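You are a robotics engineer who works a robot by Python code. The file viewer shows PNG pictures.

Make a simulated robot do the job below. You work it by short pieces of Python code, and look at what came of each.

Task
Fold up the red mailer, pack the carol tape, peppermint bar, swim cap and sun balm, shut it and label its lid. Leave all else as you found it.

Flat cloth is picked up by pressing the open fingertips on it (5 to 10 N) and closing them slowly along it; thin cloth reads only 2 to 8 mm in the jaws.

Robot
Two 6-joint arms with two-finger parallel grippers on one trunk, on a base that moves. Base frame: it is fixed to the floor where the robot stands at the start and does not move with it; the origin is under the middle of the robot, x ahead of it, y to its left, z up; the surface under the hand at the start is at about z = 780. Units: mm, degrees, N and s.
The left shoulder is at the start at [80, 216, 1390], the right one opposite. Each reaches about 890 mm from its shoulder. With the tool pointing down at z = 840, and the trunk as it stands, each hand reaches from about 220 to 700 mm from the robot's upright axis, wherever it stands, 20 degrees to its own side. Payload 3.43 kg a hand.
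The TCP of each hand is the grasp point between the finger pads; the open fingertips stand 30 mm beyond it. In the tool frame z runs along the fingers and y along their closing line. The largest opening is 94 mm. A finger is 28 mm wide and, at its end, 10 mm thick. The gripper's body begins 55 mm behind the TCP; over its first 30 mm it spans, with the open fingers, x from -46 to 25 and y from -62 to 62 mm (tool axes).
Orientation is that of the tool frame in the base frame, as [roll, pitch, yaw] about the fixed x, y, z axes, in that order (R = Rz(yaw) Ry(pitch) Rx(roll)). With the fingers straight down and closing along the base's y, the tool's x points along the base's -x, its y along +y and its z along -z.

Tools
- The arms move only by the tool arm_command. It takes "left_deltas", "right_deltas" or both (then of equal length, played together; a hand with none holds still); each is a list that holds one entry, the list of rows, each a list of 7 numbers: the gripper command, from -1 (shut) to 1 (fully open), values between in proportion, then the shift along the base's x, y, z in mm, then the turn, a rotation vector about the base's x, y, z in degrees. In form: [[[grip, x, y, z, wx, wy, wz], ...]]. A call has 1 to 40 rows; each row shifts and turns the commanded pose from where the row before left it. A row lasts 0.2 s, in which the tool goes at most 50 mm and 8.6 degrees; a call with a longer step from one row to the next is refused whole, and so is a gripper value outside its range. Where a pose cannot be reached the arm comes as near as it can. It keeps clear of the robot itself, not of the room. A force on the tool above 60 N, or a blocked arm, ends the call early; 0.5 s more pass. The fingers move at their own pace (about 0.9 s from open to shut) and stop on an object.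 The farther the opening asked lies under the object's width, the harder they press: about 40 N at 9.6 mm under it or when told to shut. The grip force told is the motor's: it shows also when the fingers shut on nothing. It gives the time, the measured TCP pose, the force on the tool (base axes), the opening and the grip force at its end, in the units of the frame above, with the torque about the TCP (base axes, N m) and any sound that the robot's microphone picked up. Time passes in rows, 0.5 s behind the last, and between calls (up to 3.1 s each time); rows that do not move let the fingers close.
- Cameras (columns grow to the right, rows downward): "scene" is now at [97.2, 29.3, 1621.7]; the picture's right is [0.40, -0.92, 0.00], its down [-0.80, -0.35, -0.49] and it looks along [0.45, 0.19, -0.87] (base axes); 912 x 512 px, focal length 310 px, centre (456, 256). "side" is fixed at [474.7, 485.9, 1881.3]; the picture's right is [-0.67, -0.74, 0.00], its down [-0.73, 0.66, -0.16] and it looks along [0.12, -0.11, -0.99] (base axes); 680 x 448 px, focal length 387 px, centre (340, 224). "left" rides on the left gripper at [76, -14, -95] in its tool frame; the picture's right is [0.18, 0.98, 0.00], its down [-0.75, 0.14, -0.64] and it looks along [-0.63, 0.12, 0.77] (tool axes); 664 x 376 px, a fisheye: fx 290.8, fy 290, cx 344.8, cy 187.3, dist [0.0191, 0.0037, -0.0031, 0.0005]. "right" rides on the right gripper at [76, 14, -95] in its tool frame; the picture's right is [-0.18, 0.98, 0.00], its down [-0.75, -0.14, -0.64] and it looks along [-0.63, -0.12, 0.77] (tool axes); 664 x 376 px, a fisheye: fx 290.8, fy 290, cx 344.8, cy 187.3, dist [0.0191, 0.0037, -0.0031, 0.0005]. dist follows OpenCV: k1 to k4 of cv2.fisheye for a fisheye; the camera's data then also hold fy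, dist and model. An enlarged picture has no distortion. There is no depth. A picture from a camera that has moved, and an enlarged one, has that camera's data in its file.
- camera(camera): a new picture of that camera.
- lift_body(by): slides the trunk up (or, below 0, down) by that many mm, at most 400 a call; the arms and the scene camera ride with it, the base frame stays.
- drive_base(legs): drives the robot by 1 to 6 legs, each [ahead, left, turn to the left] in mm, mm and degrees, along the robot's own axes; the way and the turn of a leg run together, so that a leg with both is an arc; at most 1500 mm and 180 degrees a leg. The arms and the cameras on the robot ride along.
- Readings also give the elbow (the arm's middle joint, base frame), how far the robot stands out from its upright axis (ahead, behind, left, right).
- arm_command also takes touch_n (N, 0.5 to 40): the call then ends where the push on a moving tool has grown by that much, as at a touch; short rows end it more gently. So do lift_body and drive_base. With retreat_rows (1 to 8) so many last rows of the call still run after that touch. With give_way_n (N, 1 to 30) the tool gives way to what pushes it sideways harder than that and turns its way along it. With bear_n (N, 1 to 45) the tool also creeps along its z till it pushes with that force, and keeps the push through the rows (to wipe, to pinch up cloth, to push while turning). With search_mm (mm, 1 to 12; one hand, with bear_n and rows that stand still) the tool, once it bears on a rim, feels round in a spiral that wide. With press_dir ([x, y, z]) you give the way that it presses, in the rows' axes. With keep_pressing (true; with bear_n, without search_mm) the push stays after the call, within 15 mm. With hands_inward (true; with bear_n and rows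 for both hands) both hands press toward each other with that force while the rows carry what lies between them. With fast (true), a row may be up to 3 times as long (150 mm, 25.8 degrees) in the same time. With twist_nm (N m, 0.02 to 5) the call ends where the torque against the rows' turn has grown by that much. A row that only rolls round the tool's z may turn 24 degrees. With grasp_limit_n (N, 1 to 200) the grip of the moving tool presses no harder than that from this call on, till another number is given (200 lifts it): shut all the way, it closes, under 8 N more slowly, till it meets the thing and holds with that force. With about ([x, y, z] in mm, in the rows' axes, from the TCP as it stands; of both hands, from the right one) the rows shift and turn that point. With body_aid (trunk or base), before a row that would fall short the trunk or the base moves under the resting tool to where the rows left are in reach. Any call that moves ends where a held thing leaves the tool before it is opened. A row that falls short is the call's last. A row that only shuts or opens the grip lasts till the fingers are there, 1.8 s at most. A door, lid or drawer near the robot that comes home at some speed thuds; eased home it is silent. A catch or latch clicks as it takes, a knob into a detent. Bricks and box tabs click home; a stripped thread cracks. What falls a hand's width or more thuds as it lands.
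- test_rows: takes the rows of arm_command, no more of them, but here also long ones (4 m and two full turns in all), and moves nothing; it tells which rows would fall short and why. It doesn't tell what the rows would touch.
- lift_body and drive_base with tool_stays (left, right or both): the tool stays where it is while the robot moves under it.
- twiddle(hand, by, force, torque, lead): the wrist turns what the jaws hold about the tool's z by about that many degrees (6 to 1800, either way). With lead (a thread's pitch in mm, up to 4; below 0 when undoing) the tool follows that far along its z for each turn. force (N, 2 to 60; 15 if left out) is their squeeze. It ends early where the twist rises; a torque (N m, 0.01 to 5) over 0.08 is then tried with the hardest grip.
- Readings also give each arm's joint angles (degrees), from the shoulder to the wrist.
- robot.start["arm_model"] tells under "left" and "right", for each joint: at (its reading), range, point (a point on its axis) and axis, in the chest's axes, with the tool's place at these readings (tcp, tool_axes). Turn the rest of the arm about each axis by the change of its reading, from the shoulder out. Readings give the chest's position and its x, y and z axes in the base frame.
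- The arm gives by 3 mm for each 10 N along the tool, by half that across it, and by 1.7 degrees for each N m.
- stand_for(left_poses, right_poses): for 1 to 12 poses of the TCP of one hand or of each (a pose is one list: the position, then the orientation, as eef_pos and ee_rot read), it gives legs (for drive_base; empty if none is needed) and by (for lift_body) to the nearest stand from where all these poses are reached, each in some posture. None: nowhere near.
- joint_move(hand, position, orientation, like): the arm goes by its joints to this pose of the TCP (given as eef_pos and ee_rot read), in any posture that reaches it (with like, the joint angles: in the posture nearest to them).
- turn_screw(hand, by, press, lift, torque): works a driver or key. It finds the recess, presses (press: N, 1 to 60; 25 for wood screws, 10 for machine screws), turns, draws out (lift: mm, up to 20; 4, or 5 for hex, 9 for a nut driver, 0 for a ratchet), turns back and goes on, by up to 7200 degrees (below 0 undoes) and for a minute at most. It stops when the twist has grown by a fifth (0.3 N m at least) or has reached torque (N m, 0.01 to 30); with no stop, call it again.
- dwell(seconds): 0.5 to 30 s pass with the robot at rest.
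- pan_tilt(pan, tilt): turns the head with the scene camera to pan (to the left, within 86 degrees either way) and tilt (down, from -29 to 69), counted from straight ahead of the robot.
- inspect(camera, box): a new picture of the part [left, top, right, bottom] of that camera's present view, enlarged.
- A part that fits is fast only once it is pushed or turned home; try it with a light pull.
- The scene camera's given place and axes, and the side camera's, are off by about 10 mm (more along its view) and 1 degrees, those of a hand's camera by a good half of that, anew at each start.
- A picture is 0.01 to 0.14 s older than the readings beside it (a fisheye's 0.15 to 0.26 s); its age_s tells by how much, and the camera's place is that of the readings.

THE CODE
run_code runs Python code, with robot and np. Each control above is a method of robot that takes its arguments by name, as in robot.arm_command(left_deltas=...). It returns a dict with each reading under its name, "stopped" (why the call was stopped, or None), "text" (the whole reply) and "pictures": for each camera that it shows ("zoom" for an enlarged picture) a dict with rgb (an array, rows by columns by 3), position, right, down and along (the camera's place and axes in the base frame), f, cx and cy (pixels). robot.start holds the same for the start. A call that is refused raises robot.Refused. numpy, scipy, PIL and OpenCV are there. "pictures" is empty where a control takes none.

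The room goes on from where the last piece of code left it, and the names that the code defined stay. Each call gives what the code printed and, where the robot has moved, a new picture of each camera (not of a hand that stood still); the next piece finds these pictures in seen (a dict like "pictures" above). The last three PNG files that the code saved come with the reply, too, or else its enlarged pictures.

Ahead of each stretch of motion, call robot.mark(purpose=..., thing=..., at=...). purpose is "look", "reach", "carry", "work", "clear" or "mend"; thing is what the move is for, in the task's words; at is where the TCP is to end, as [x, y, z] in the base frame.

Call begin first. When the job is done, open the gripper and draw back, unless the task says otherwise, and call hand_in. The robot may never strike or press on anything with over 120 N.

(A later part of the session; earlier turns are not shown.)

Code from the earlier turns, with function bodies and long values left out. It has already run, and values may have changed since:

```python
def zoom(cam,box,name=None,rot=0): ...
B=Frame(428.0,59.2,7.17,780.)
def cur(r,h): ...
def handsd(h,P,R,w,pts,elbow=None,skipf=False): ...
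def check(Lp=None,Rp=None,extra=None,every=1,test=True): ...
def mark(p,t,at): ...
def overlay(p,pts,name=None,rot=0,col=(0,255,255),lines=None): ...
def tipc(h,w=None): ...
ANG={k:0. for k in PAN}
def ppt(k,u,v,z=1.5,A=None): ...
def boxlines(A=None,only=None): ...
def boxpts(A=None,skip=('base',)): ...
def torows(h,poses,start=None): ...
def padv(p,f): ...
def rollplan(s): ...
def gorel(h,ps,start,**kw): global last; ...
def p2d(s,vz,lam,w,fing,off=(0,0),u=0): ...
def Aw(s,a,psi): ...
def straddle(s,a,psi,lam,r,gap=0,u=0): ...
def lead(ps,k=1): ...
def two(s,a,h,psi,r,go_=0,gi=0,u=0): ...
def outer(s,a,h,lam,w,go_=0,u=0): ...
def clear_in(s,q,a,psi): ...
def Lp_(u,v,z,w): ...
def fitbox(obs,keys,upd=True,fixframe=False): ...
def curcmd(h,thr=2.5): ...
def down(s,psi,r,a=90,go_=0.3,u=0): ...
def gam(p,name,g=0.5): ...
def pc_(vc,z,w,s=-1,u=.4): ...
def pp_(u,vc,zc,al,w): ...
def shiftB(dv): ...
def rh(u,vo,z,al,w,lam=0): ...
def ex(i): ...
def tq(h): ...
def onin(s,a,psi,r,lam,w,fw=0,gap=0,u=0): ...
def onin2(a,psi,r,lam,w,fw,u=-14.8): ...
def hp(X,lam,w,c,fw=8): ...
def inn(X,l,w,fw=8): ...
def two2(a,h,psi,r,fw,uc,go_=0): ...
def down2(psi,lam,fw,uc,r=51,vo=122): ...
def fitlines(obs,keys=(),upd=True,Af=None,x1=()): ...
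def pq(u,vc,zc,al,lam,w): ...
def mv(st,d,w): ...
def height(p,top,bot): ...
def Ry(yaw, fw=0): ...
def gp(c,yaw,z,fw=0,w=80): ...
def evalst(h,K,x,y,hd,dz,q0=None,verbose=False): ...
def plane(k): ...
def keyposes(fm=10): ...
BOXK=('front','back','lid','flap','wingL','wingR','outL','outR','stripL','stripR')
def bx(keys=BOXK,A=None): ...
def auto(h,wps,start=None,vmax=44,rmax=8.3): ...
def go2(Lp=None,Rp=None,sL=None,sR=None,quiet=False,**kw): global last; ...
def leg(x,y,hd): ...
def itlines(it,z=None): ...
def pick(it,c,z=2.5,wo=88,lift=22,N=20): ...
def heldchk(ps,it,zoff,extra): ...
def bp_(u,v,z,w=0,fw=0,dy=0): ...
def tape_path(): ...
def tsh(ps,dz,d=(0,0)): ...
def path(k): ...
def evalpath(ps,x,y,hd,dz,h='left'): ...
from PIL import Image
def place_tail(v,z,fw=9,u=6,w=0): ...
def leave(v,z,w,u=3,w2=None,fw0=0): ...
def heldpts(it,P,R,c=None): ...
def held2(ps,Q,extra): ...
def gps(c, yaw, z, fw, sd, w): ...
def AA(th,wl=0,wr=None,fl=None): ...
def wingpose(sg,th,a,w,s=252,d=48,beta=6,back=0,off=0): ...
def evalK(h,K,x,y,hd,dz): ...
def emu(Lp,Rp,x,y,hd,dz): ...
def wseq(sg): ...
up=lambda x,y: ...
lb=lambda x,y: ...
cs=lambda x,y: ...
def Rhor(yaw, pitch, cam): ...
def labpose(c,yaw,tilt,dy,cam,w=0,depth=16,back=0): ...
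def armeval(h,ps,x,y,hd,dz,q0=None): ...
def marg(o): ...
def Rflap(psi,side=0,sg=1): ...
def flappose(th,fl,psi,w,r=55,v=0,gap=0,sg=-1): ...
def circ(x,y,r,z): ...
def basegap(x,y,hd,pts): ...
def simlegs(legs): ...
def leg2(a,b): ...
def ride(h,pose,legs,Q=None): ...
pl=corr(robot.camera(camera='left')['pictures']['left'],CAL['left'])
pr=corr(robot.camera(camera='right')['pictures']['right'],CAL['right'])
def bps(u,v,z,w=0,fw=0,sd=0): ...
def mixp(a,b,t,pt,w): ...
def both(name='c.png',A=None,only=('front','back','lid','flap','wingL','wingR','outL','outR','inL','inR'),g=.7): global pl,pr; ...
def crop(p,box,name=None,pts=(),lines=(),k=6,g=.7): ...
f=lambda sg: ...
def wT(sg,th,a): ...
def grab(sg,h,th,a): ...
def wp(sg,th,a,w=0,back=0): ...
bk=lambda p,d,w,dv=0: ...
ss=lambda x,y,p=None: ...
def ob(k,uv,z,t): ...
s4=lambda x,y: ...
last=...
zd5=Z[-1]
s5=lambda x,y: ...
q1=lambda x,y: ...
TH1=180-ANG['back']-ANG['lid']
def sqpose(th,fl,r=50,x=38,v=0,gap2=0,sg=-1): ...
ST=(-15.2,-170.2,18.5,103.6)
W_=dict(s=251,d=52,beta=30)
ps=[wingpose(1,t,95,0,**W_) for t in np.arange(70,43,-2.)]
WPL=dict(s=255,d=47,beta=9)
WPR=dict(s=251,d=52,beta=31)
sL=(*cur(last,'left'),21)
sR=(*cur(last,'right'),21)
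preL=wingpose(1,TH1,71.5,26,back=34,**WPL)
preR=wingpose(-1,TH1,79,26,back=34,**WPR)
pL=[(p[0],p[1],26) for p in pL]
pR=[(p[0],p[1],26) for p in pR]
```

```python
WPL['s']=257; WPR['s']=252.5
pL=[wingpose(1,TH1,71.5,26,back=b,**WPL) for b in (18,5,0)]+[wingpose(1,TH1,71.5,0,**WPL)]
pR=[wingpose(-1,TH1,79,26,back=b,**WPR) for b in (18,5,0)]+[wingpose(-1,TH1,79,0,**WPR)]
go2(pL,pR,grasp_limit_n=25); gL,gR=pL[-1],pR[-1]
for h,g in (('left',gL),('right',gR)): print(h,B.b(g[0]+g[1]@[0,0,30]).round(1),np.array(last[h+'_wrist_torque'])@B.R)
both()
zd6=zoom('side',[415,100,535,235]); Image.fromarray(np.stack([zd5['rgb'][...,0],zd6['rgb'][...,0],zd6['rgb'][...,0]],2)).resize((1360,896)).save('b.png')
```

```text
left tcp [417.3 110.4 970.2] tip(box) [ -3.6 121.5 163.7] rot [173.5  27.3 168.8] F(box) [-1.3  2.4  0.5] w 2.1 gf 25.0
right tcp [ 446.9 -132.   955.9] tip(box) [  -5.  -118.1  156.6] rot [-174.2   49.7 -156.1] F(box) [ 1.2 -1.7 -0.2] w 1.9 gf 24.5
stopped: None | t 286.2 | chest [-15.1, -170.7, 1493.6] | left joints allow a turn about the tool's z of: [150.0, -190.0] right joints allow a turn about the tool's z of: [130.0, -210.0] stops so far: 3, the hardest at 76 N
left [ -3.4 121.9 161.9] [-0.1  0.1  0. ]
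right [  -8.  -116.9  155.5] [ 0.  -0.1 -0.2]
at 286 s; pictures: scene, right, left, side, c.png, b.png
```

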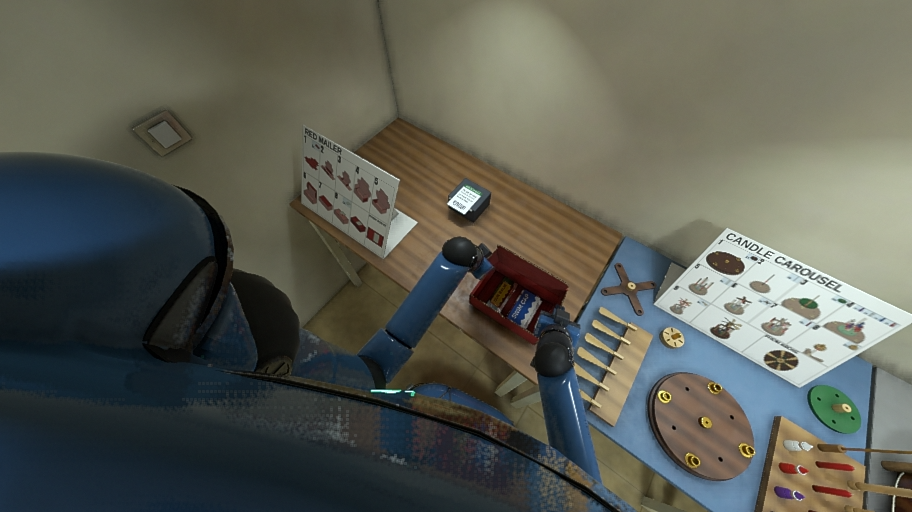

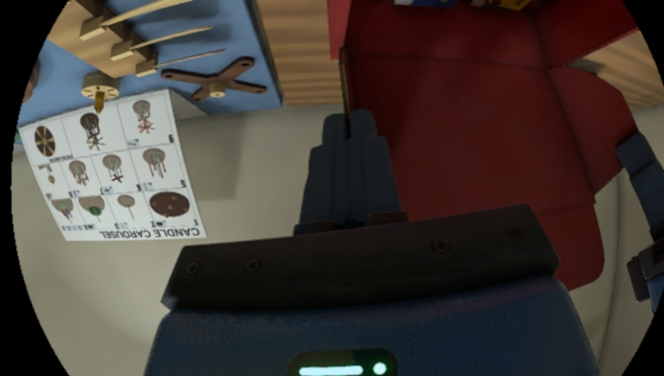

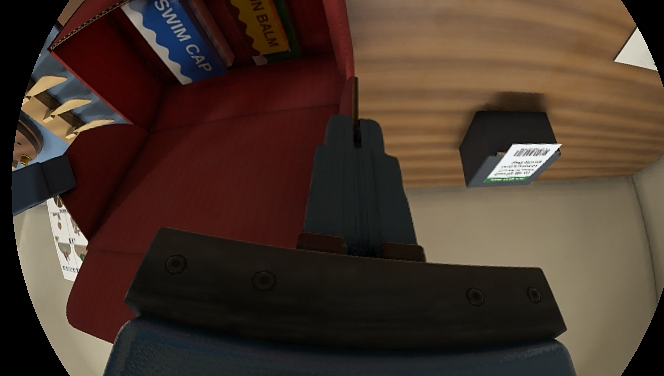

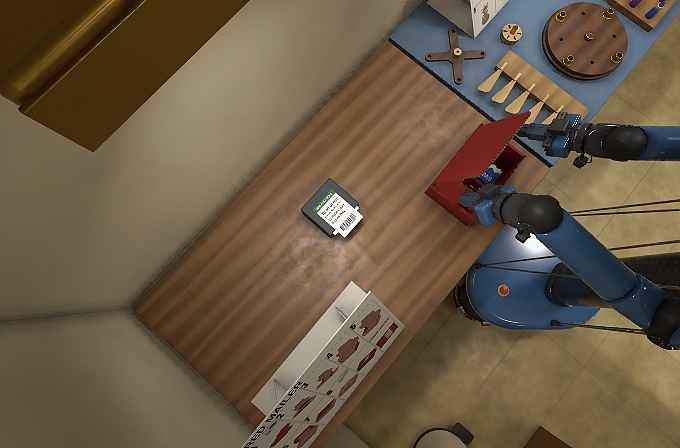

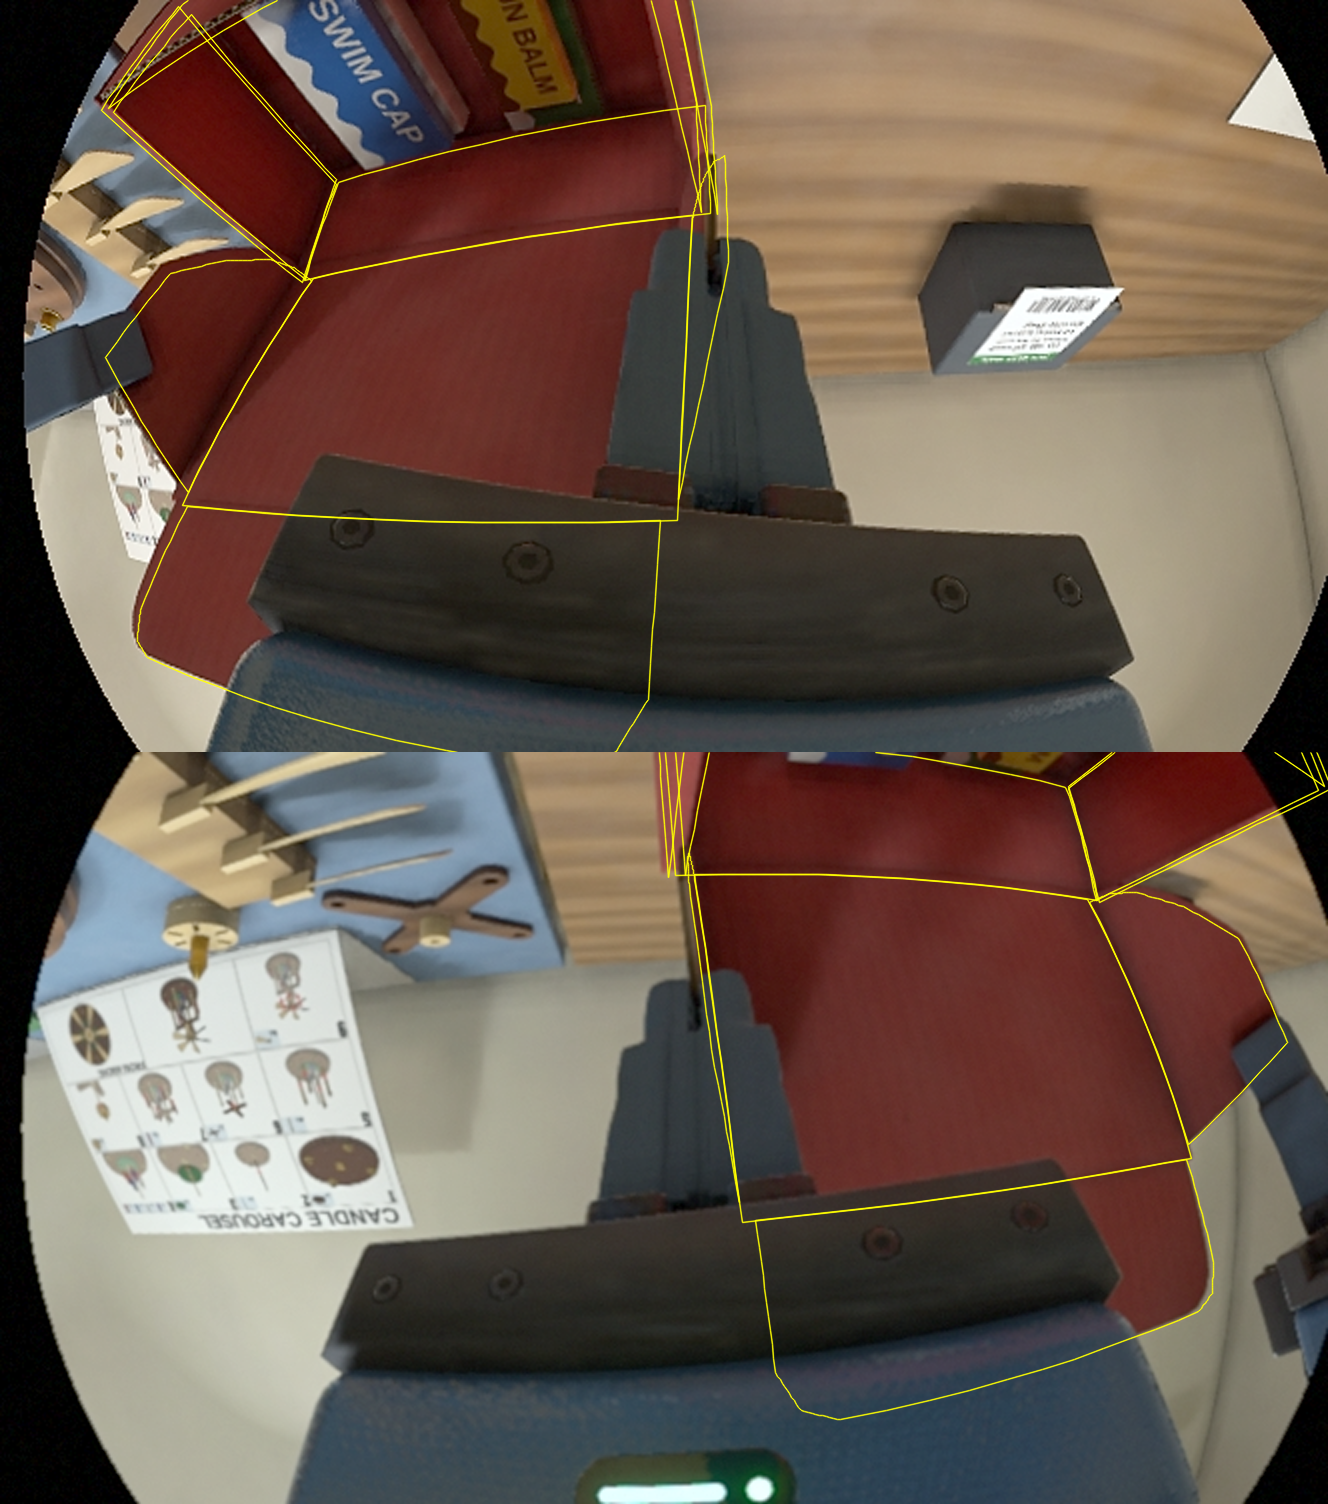

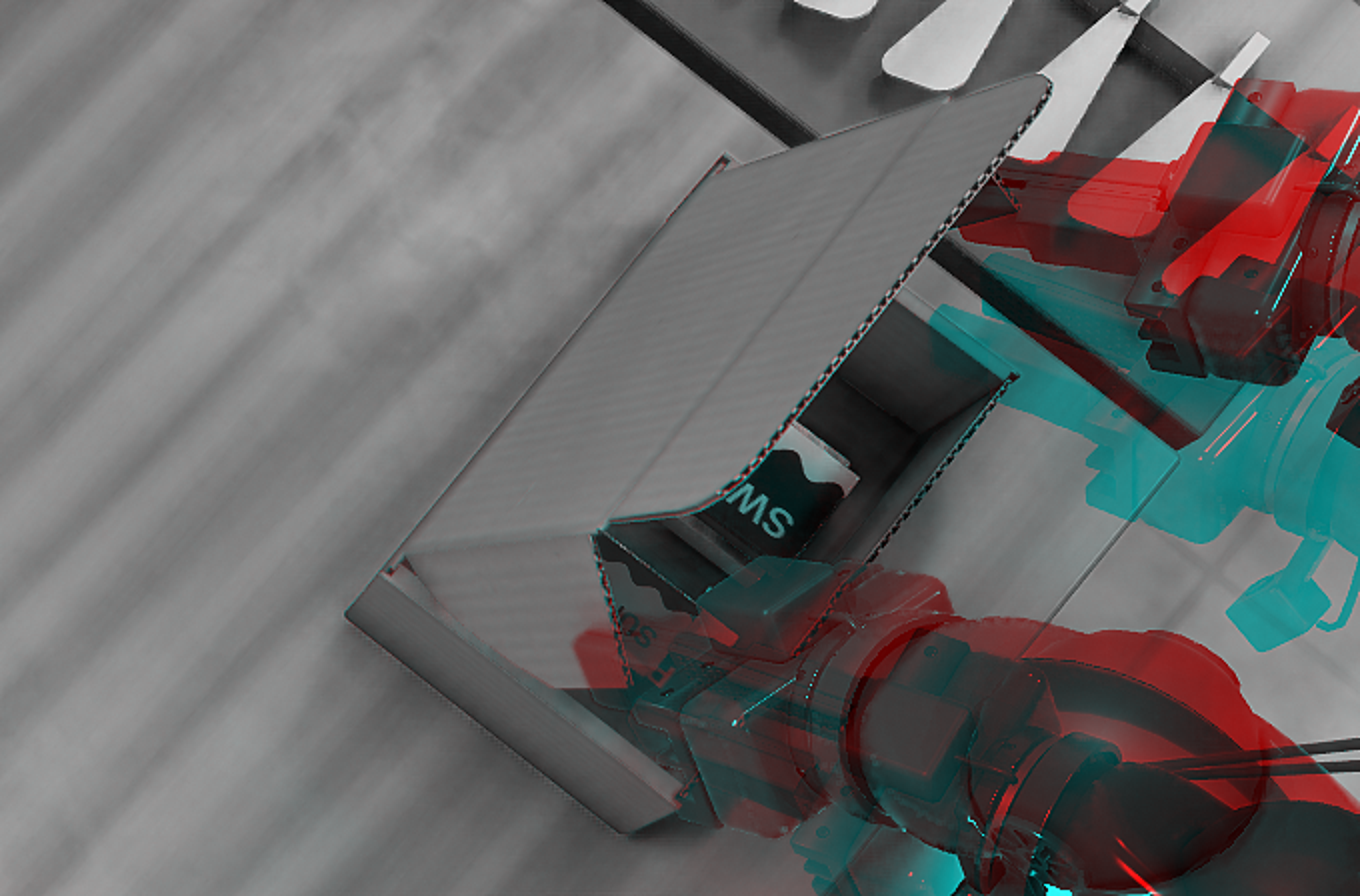

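```python
GW={1:grab(1,'left',TH1,72),-1:grab(-1,'right',TH1,79)}
for sg in (1,-1): print((GW[sg][0]+GW[sg][1]@[0,0,30]).round(1),GW[sg][1][:,2].round(3))
seq=[(TH1,78,83),(TH1,86,89),(69,93,93),(65,95,95),(60,95,95),(54,95,95),(49,94,94),(46,92,92),(45,89,89)]
pL=[wp(1,s[0],s[1]) for s in seq]; pR=[wp(-1,s[0],s[2]) for s in seq]
check(pL,pR,extra=lambda i:bx(('front','back','lid','flap','stripL','stripR'),AA(*seq[i])))
mark('mend','lid of the red mailer',pR[-1][0])
go2(pL,pR,sL=(*cur(last,'left'),0),sR=(*cur(last,'right'),0)); cL,cR=pL[-1],pR[-1]
for h,g in (('left',cL),('right',cR)): print(h,B.b(g[0]+g[1]@[0,0,30]).round(1),np.array(last[h+'_wrist_torque'])@B.R)
A45=AA(45,89,89,2); both(A=A45)
zd7=zoom('side',[415,120,535,235])
Image.fromarray((255*(overlay(zd7,[],None,lines=boxlines(A45,only=('front','back','lid','flap','wingL','outL','outR')))/255)**.7).astype(np.uint8)).resize((1360,896)).save('b.png')
```

```text
[258.8 153.6   1.4] [-1.  -0.2  0. ]
[ 252.6 -156.1   -0.2] [-0.9  0.5 -0. ]
left n 9 ikerr 0.0 qmin [-18.5 -18.8   0.   97.1 -15.6 -72.2 -10.2] qmax [-11.8  -4.1   0.  105.1   1.  -25.3  21. ] dq 11.1 step 15.6 8.0
   {'lid': (32, 3), 'flap': (10, 3), 'stripL': (33, 8)}
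right n 9 ikerr 0.0 qmin [-48.1 -16.7   0.   76.3 -92.6 -55.8  45.8] qmax [-30.1 -13.7   0.  104.5 -35.3 -49.2 113.8] dq 13.2 step 15.2 6.0
   {'front': (35, 8), 'lid': (36, 3), 'stripR': (24, 8)}
   hands apart 84 at 4
    every row is in reach
left tcp [378.7  87.7 917.6] tip(box) [-35.3 106.6 119.8] rot [ 178.3   53.6 -173.7] F(box) [-1.3  1.1 -0.2] w 2.1 gf 24.7
right tcp [ 408.4 -125.9  902.7] tip(box) [ -35.7 -108.5  115.3] rot [-176.3   75.7 -166.6] F(box) [1.6 0.6 1.2] w 2.1 gf 25.0
stopped: None | t 288.5 | chest [-15.1, -170.3, 1493.6] | left joints allow a turn about the tool's z of: [190.0, -150.0] right joints allow a turn about the tool's z of: [50.0, -280.0] stops so far: 3, the hardest at 76 N
left [-36.  108.  119.6] [-0.   0.  -0.1]
right [ -33.4 -109.6  113.4] [-0.1  0.1 -0.2]
at 288 s; pictures: scene, right, left, side, c.png, b.png
```

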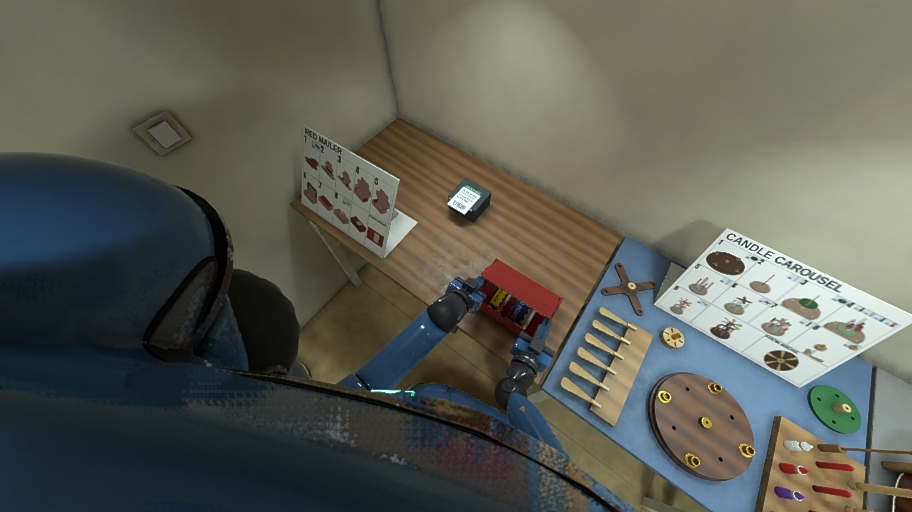

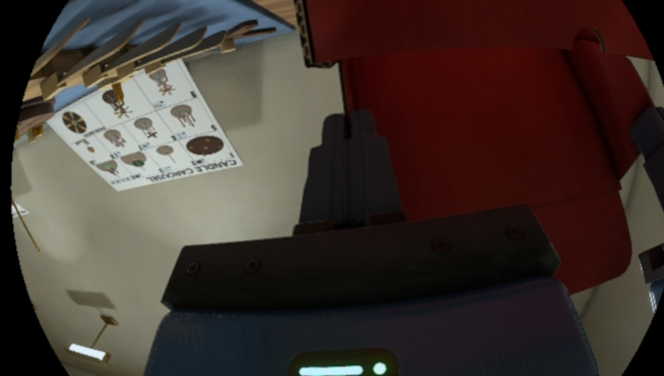

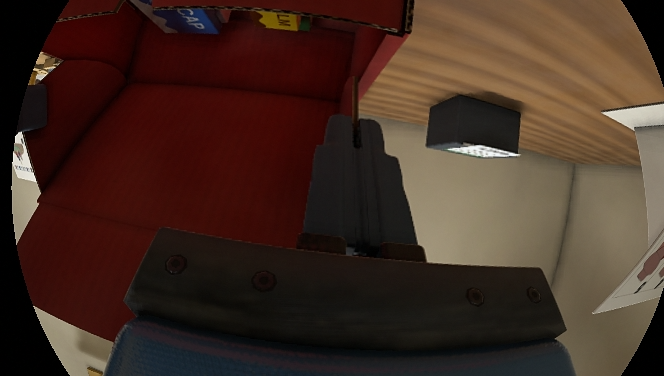

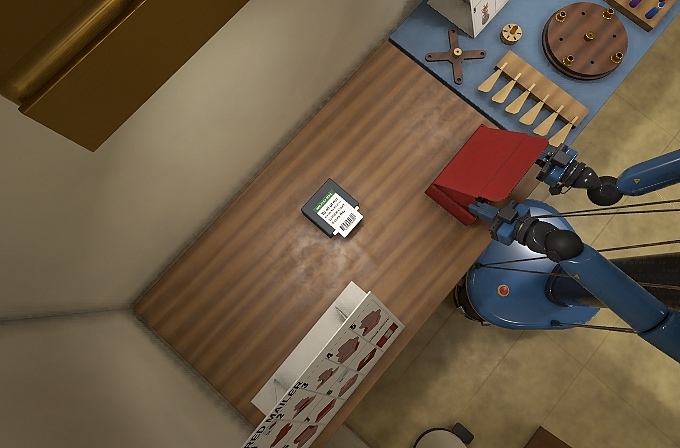

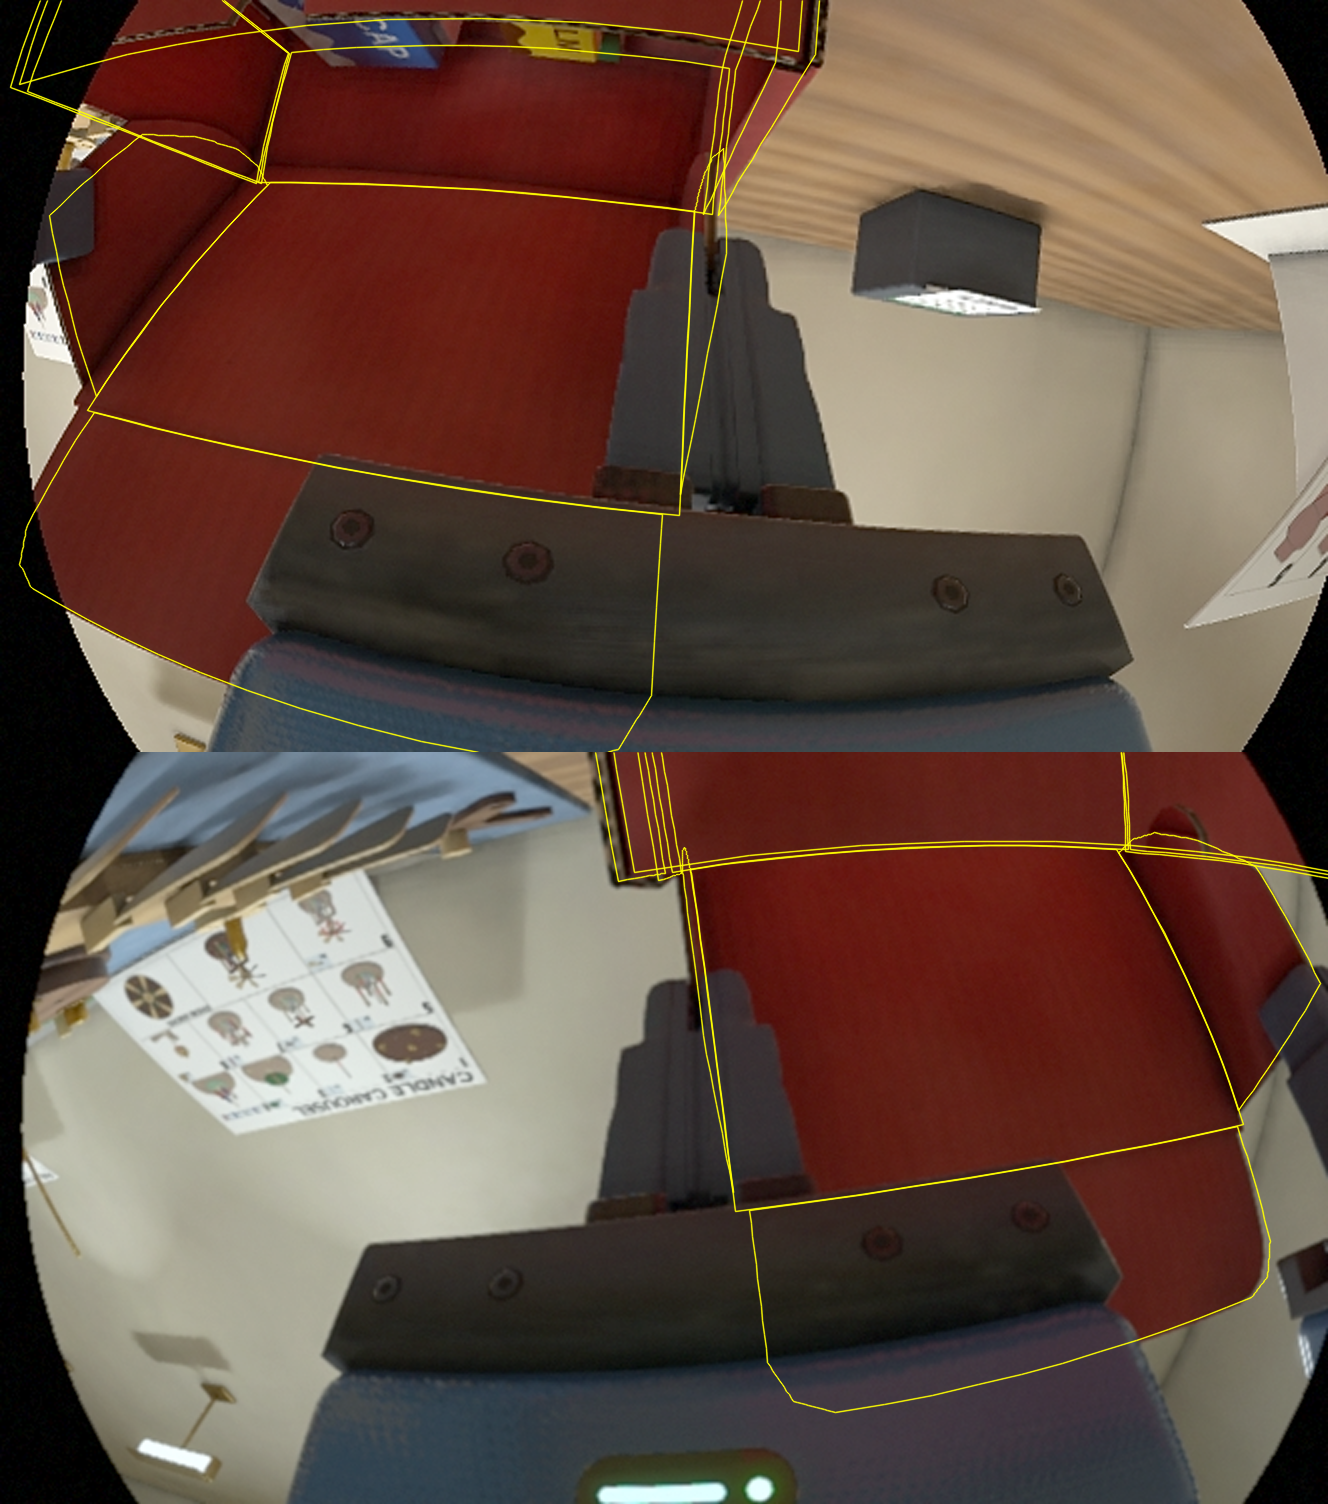

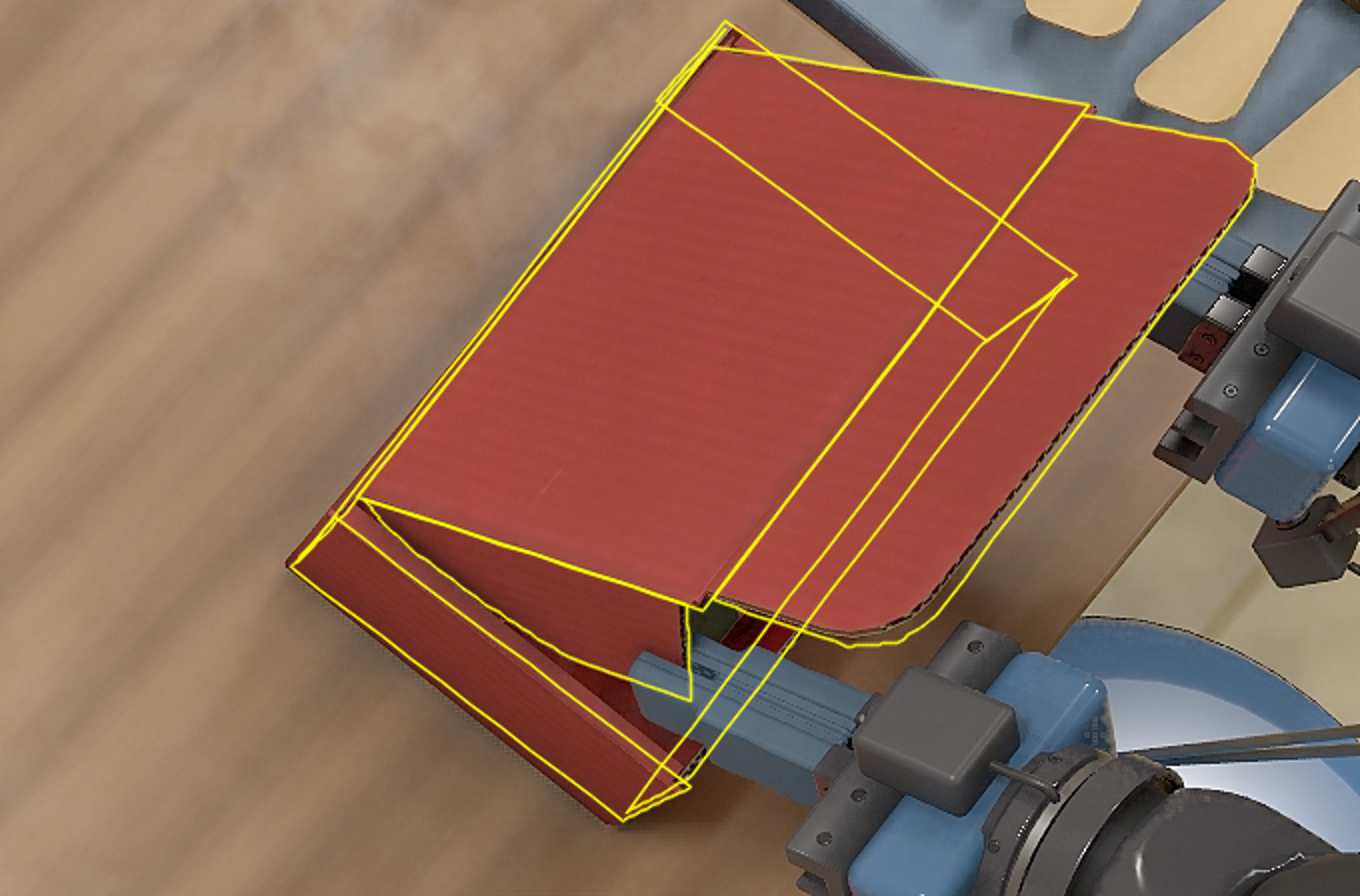

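```python
TH=45.3; V0=4
def fpose(th,fl,psi,w,r,v=None,gap=0):
    v=V0 if v is None else v; al=th-fl; extra=8.5*max(0,np.sin(np.radians(al+psi)))
    return flappose(th,fl,psi,w,r=r,v=v,gap=gap+extra,sg=1)
sq74,ps74=sqpose(TH,74,r=50,x=46,v=V0,gap2=1.5,sg=1); print(sq74[2],ps74)
W1=round(sq74[2],1)
s0L=(cL[0],cL[1],20)
hov=fpose(TH,2,14,W1,44,gap=16)
print(B.b(hov[0]+hov[1]@[0,0,30]).round(0))
qL=auto('left',[bk(s0L,32,20,1),mixp(s0L,hov,.2,[-76,142,158],26),mixp(s0L,hov,.6,[-66,142,214],50),mixp(s0L,hov,.93,[-34,72,250],W1),hov],start=s0L)
FS=[(2,13,44,2),(12,11,45,0),(24,8,46,0),(36,5,47,0),(48,2,48,0),(58,-1,49,0),(67,-3.5,50,0)]
fL=[fpose(TH,f,p,W1,r,gap=g) for f,p,r,g in FS]+[sq74]
print(len(qL))
check([s0L]+qL,None,extra=bx(BOXK,AA(TH,89,89,2)))
FLs=[f[0] for f in FS]+[74]
check(fL,None,extra=lambda i:bx(('lid','flap','front'),AA(TH,89,89,FLs[i])),test=False)
print(robot.test_rows(left_deltas=[torows('left',qL+fL,start=s0L)])['text'][:200])
print('flap to right hand',[round(handsd('right',*cur(last,'right'),2,boxpts(AA(TH,89,89,f))['flap']).min(),1) for f in (60,70,74,78,82)])
```

```text
79.45900655921156 -5.6994836222049745
[ -5.   4. 237.]
15
left n 16 ikerr 0.0 qmin [ -28.9  -25.     0.    97.1  -14.6 -102.6  -74.5] qmax [ -0.6  10.7   0.  121.7  16.1 -25.3  16.9] dq 20.0 step 45.0 7.9
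   {'lid': (34, 0), 'flap': (8, 11), 'wingL': (10, 0), 'outL': (34, 0), 'stripL': (33, 0)}
   hands apart 94 at 15
    every row is in reach
left n 8 ikerr 0.0 qmin [ -29.2    9.1    0.    82.2   -4.5 -103.9  -72.1] qmax [ -26.7   16.2    0.   104.     1.8 -101.2  -71. ] dq 4.1 step 160.8 95.1
   {'lid': (4, 7), 'flap': (1, 2)}
   hands apart 48 at 5
every row is in reach
flap to right hand [np.float64(15.1), np.float64(9.8), np.float64(6.7), np.float64(3.6), np.float64(0.8)]
at 288 s; pictures: scene, side
```

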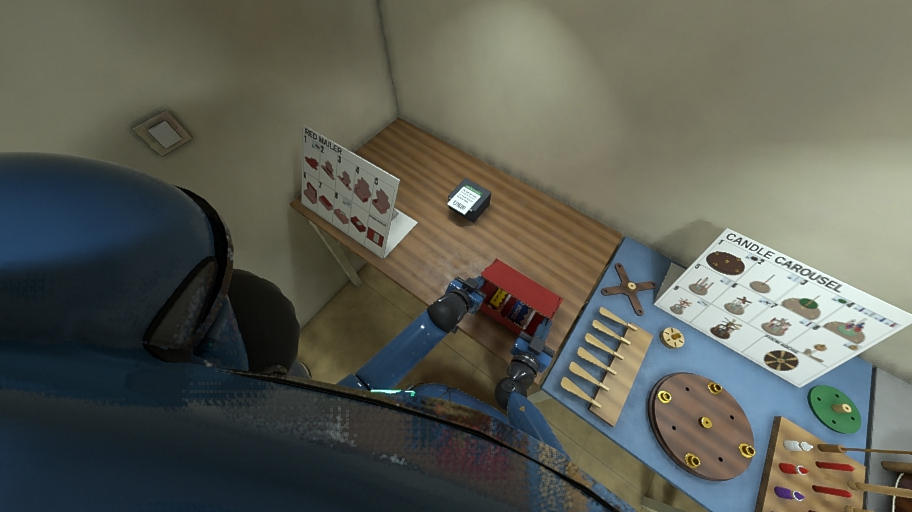

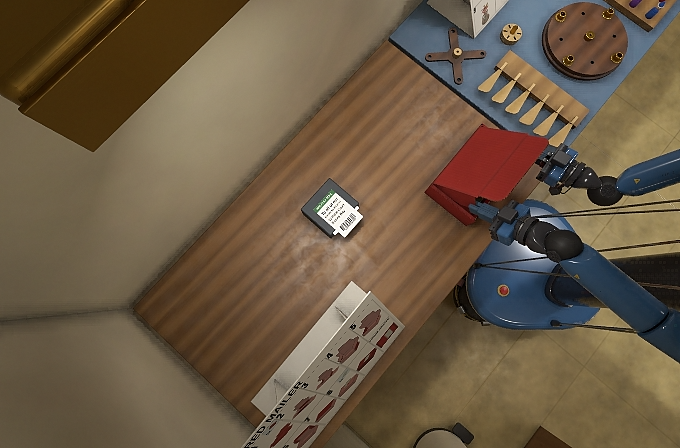

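```python
qL=auto('left',[bk(s0L,32,20,1),mixp(s0L,hov,.2,[-76,142,160],26),mixp(s0L,hov,.6,[-62,148,220],50),mixp(s0L,hov,.93,[-28,78,256],W1),hov],start=s0L)
check([s0L]+qL,None,extra=bx(BOXK,AA(TH,89,89,2)),test=False)
mark('clear','left wing of the lid',s0L[0])
go2([s0L],None,sL=cL,quiet=True)
mark('reach','tuck flap of the red mailer',fL[0][0])
go2(qL,None,sL=s0L); print(B.b(hov[0]+hov[1]@[0,0,30]).round(1),np.array(last['right_wrist_torque'])@B.R)
A45=AA(TH,89,89,2); both(A=A45)
zd7=zoom('side',[415,120,535,235])
Image.fromarray((255*(overlay(zd7,[],None,lines=boxlines(A45,only=('front','back','lid','flap','wingL','outL','outR')))/255)**.7).astype(np.uint8)).resize((1360,896)).save('b.png')
```

```text
left n 16 ikerr 0.0 qmin [ -28.9  -25.1    0.    97.1  -14.6 -103.6  -75.6] qmax [  0.5  10.7   0.  121.8  16.4 -25.3  16.9] dq 19.7 step 47.3 7.9
   {'lid': (34, 0), 'flap': (13, 11), 'wingL': (10, 0), 'outL': (34, 0), 'stripL': (33, 0)}
   hands apart 94 at 15
left tcp [ 441.5   -6.3 1047.3] tip(box) [ -5.5   4.1 238.2] rot [166.   -0.2  99.1] F(box) [-0.1 -0.7  0.5] w 79.8 gf 0.0
right tcp [ 408.4 -126.5  902.1] tip(box) [ -35.8 -108.9  114.6] rot [-175.9   75.5 -165.9] F(box) [0.4 0.1 1.4] w 1.9 gf 24.5
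stopped: None | t 292.9 | chest [-15.7, -169.6, 1495.4] | left joints allow a turn about the tool's z of: [100.0, -240.0] stops so far: 3, the hardest at 76 N
[ -5.1   4.  236.7] [-0.1  0.  -0. ]
at 293 s; pictures: scene, left, side, c.png, b.png
```

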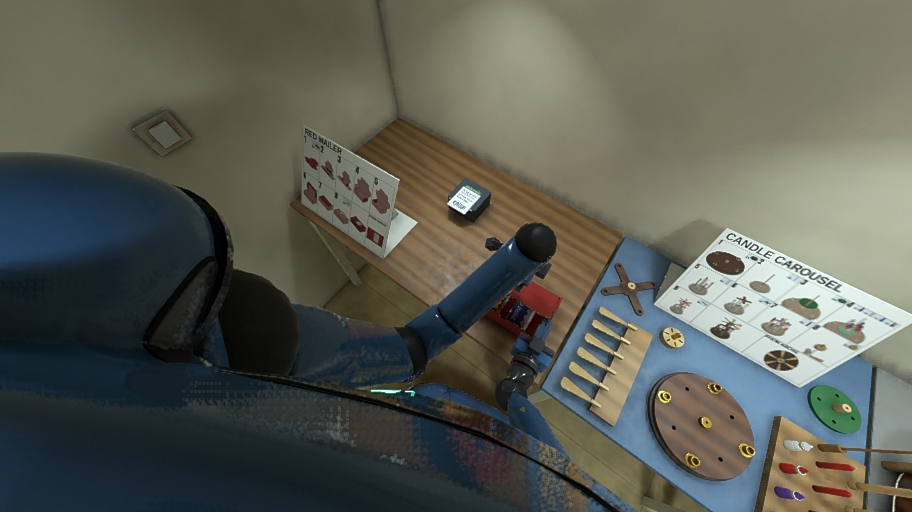

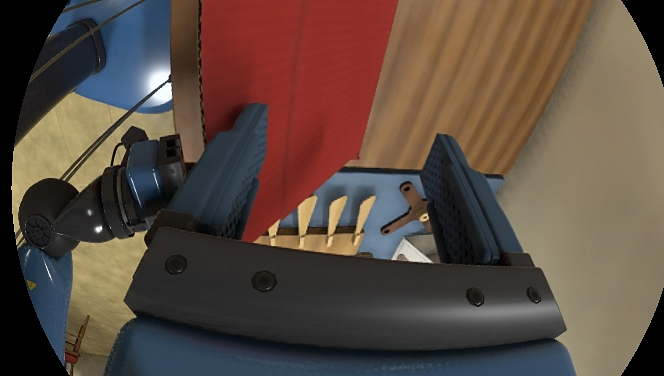

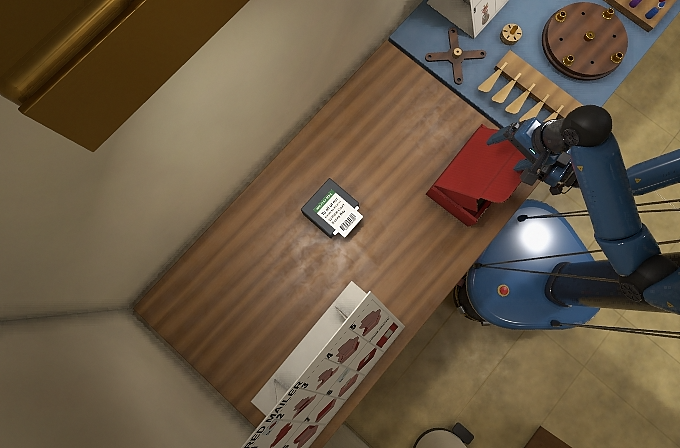

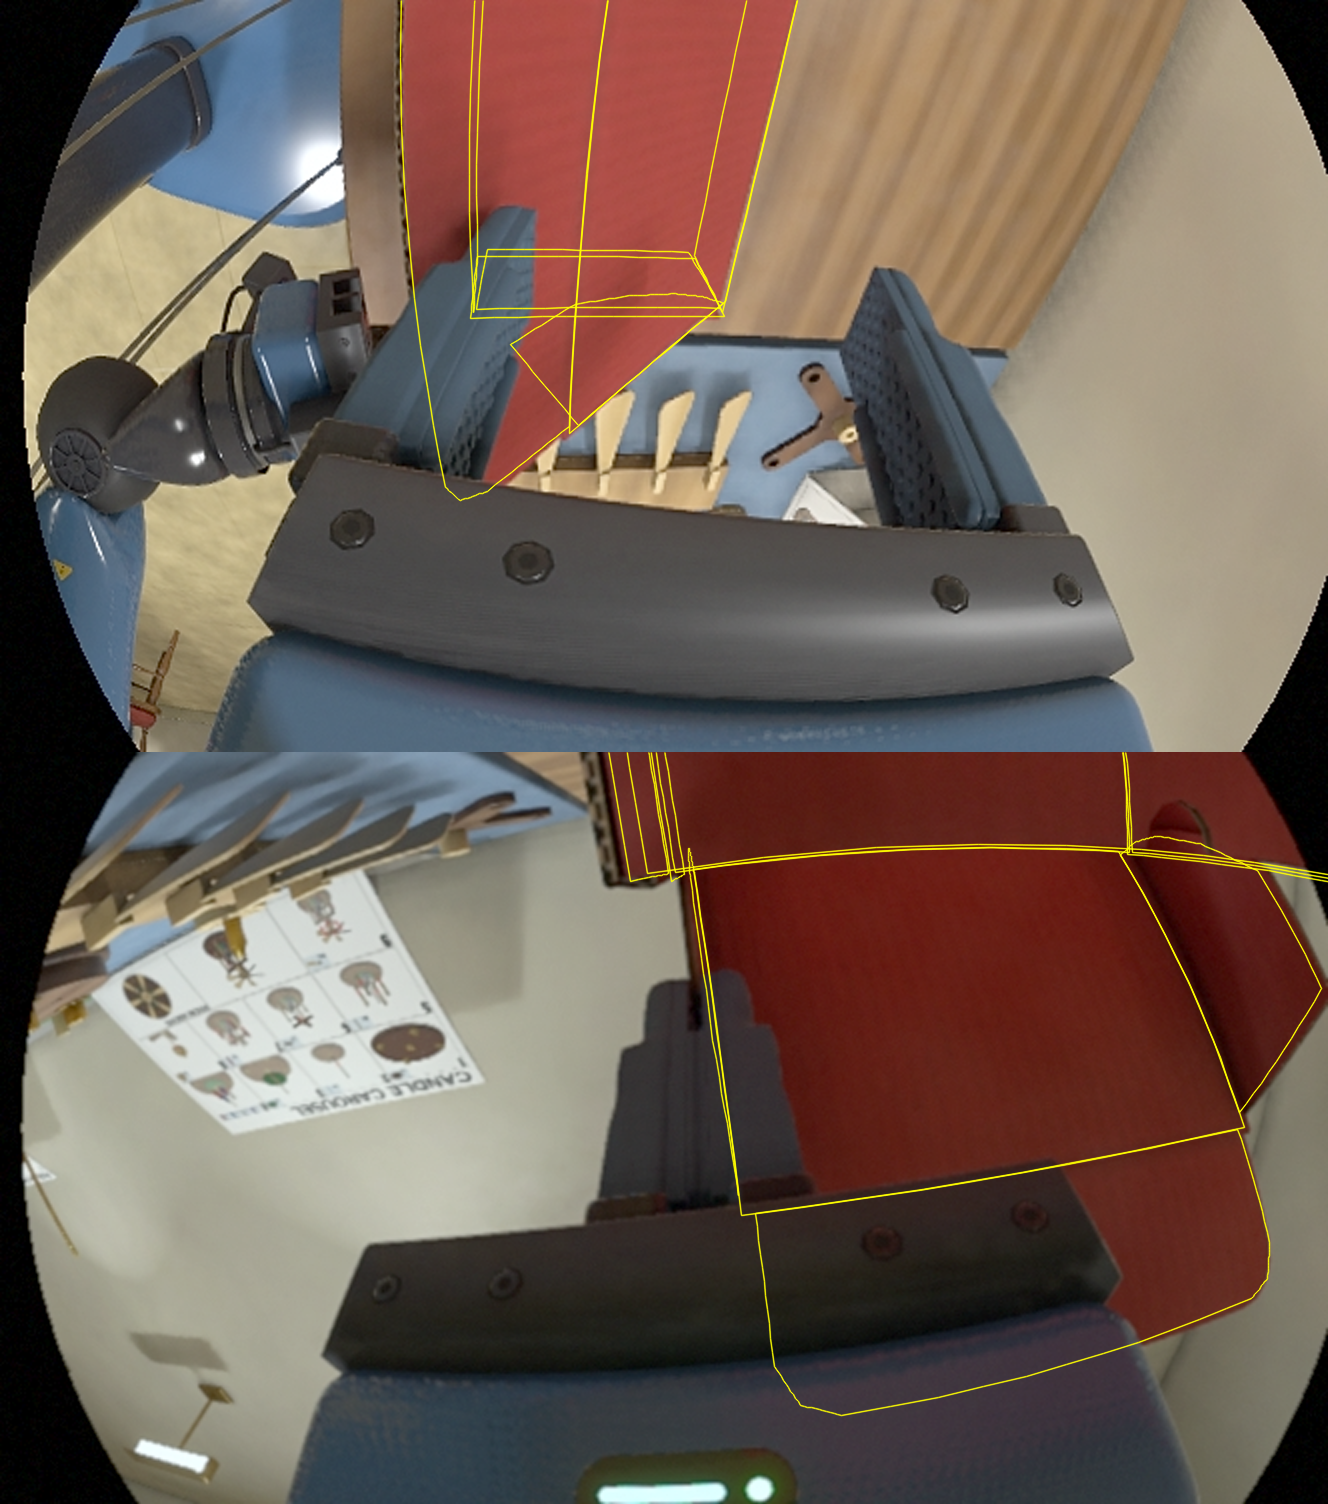

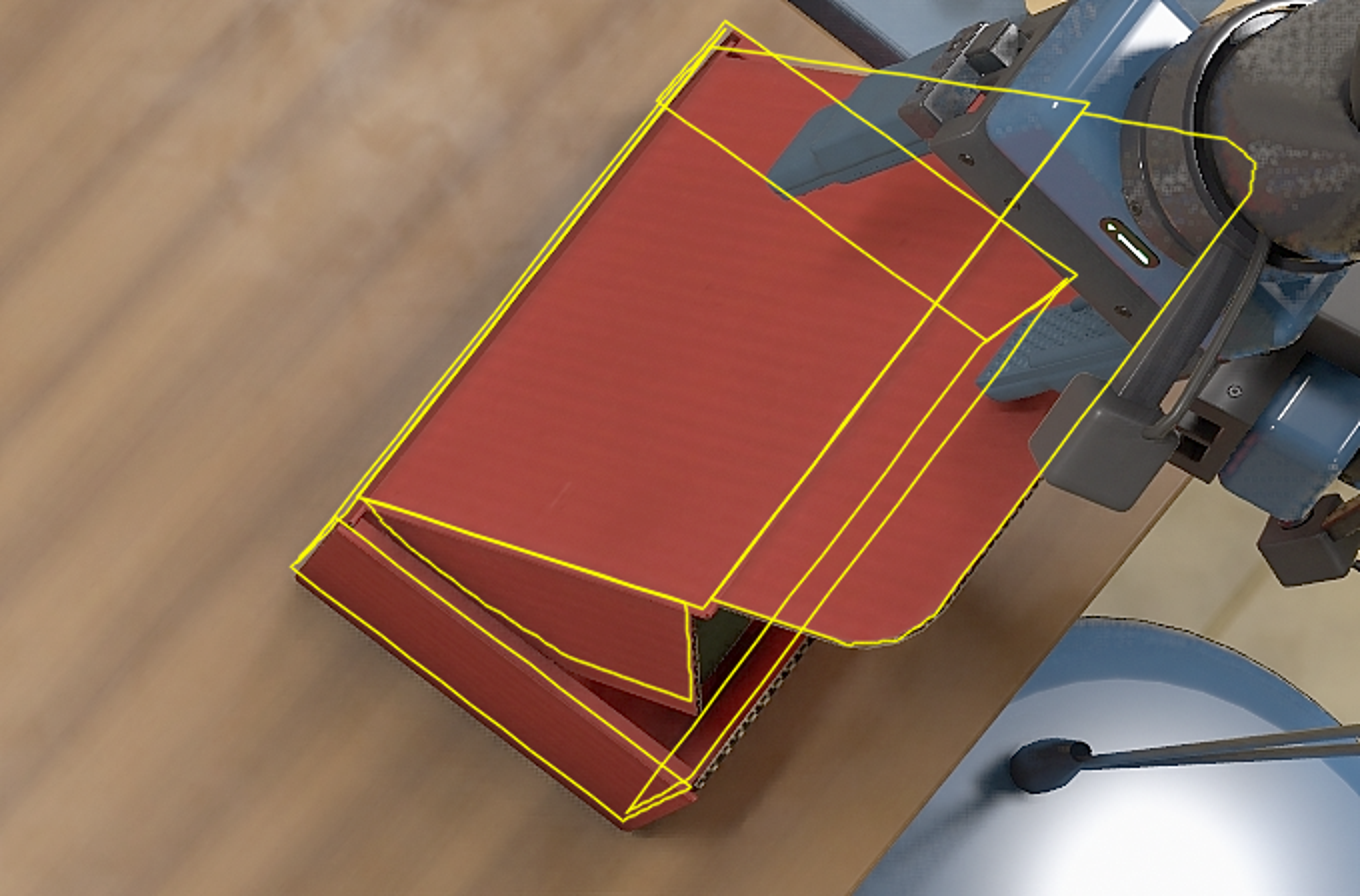

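```python
s7=lambda x,y:(zd7,(x+.5)/2-.5,(y+.5)/2-.5)
ANG.update(lid=44,wingL=88,wingR=89,flap=2); Bo=(B.o.copy(),B.yaw)
obs=[ob('lid',(295.5,107),1.5,s7(709,614)),ob('lid',(148.5,107),1.5,s7(367,507)),ob('lid',(148.5,-107),1.5,s7(722,54)),ob('wingL',(266,170.5),0,s7(695,714)),ob('outL',(-76.5,118),0,s7(630,831)),ob('outL',(76.5,118),0,s7(296,580)),ob('outL',(76.5,191),0,s7(341,527)),ob('outL',(-76.5,191),0,s7(696,799)),ob('flap',(362,84),1.5,s7(933,620))]
fitbox(obs,['lid','wingL','flap'],upd=False)
# same points in the picture taken before the left hand let go (reference for the side camera's own offset)
s2=lambda x,y:(zd7,(x+.5)/2-.5,(y+.5)/2-.5)
obs=[ob('lid',(295.5,107),1.5,s2(700,606)),ob('lid',(148.5,107),1.5,s2(358,497)),ob('lid',(148.5,-107),1.5,s2(714,48)),ob('outL',(-76.5,118),0,s2(622,822)),ob('outL',(76.5,118),0,s2(287,565)),ob('outL',(76.5,191),0,s2(330,513))]
fitbox(obs,['lid'],upd=False)
```

```text
shift(box) [-4.6  1. ] yaw 9.09 {'lid': np.float64(43.1), 'wingL': np.float64(88.0), 'flap': np.float64(1.5)} res mm [-0.3  0.1 -0.5 -0.8 -0.1  0.7  0.   0.  -1.3  0.6 -0.4 -0.6 -0.2  0.8
 -0.   0.4  2.3 -1.1]
shift(box) [-0.1 -0.4] yaw 8.96 {'lid': np.float64(43.9)} res mm [ 0.2 -0.1 -0.2 -1.5  0.3 -1.  -1.5 -0.   0.2  0.9  0.9  1.7]
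at 293 s; pictures: none, as the robot has not moved
```

```python
o=B.w([-3.7,1.2,0]); B.set(o[0],o[1],B.yaw+.1); TH=46.0
sq74,ps74=sqpose(TH,74,r=50,x=46,v=V0,gap2=1.5,sg=1); sq74=(sq74[0],sq74[1],W1)
fL=[fpose(TH,f,p,W1,r,gap=g) for f,p,r,g in FS]+[sq74]
mark('work','tuck flap of the red mailer',sq74[0])
go2(fL,None); print(B.b(sq74[0]+sq74[1]@[0,0,30]).round(1),np.array(last['left_wrist_torque'])@B.R,np.array(last['right_wrist_torque'])@B.R)
def look(A,name='b.png',box=(415,120,535,235)):
    global zd7
    both(A=A); zd7=zoom('side',list(box))
    Image.fromarray((255*(overlay(zd7,[],None,lines=boxlines(A,only=('front','back','lid','flap','wingL','outL','outR')))/255)**.7).astype(np.uint8)).resize((1360,896)).save(name)
look(AA(TH,88,89,74))
```

```text
left tcp [422.1  -8.9 963.6] tip(box) [-32.1   3.5 153.8] rot [-173.3   -0.1   99.7] F(box) [ 0.2 -1.7  4.3] w 79.9 gf 0.2
right tcp [ 408.2 -126.1  899.7] tip(box) [ -32.4 -109.5  112.4] rot [-176.6   75.8 -166.3] F(box) [-0.9  2.   0. ] w 2.0 gf 24.2
stopped: None | t 294.9 | chest [-15.7, -169.6, 1495.4] | left joints allow a turn about the tool's z of: [100.0, -240.0] stops so far: 3, the hardest at 76 N
[-32.6   4.  153.7] [0.1 0.2 0. ] [-0.   0.   0.2]
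at 295 s; pictures: scene, left, side, c.png, b.png
```

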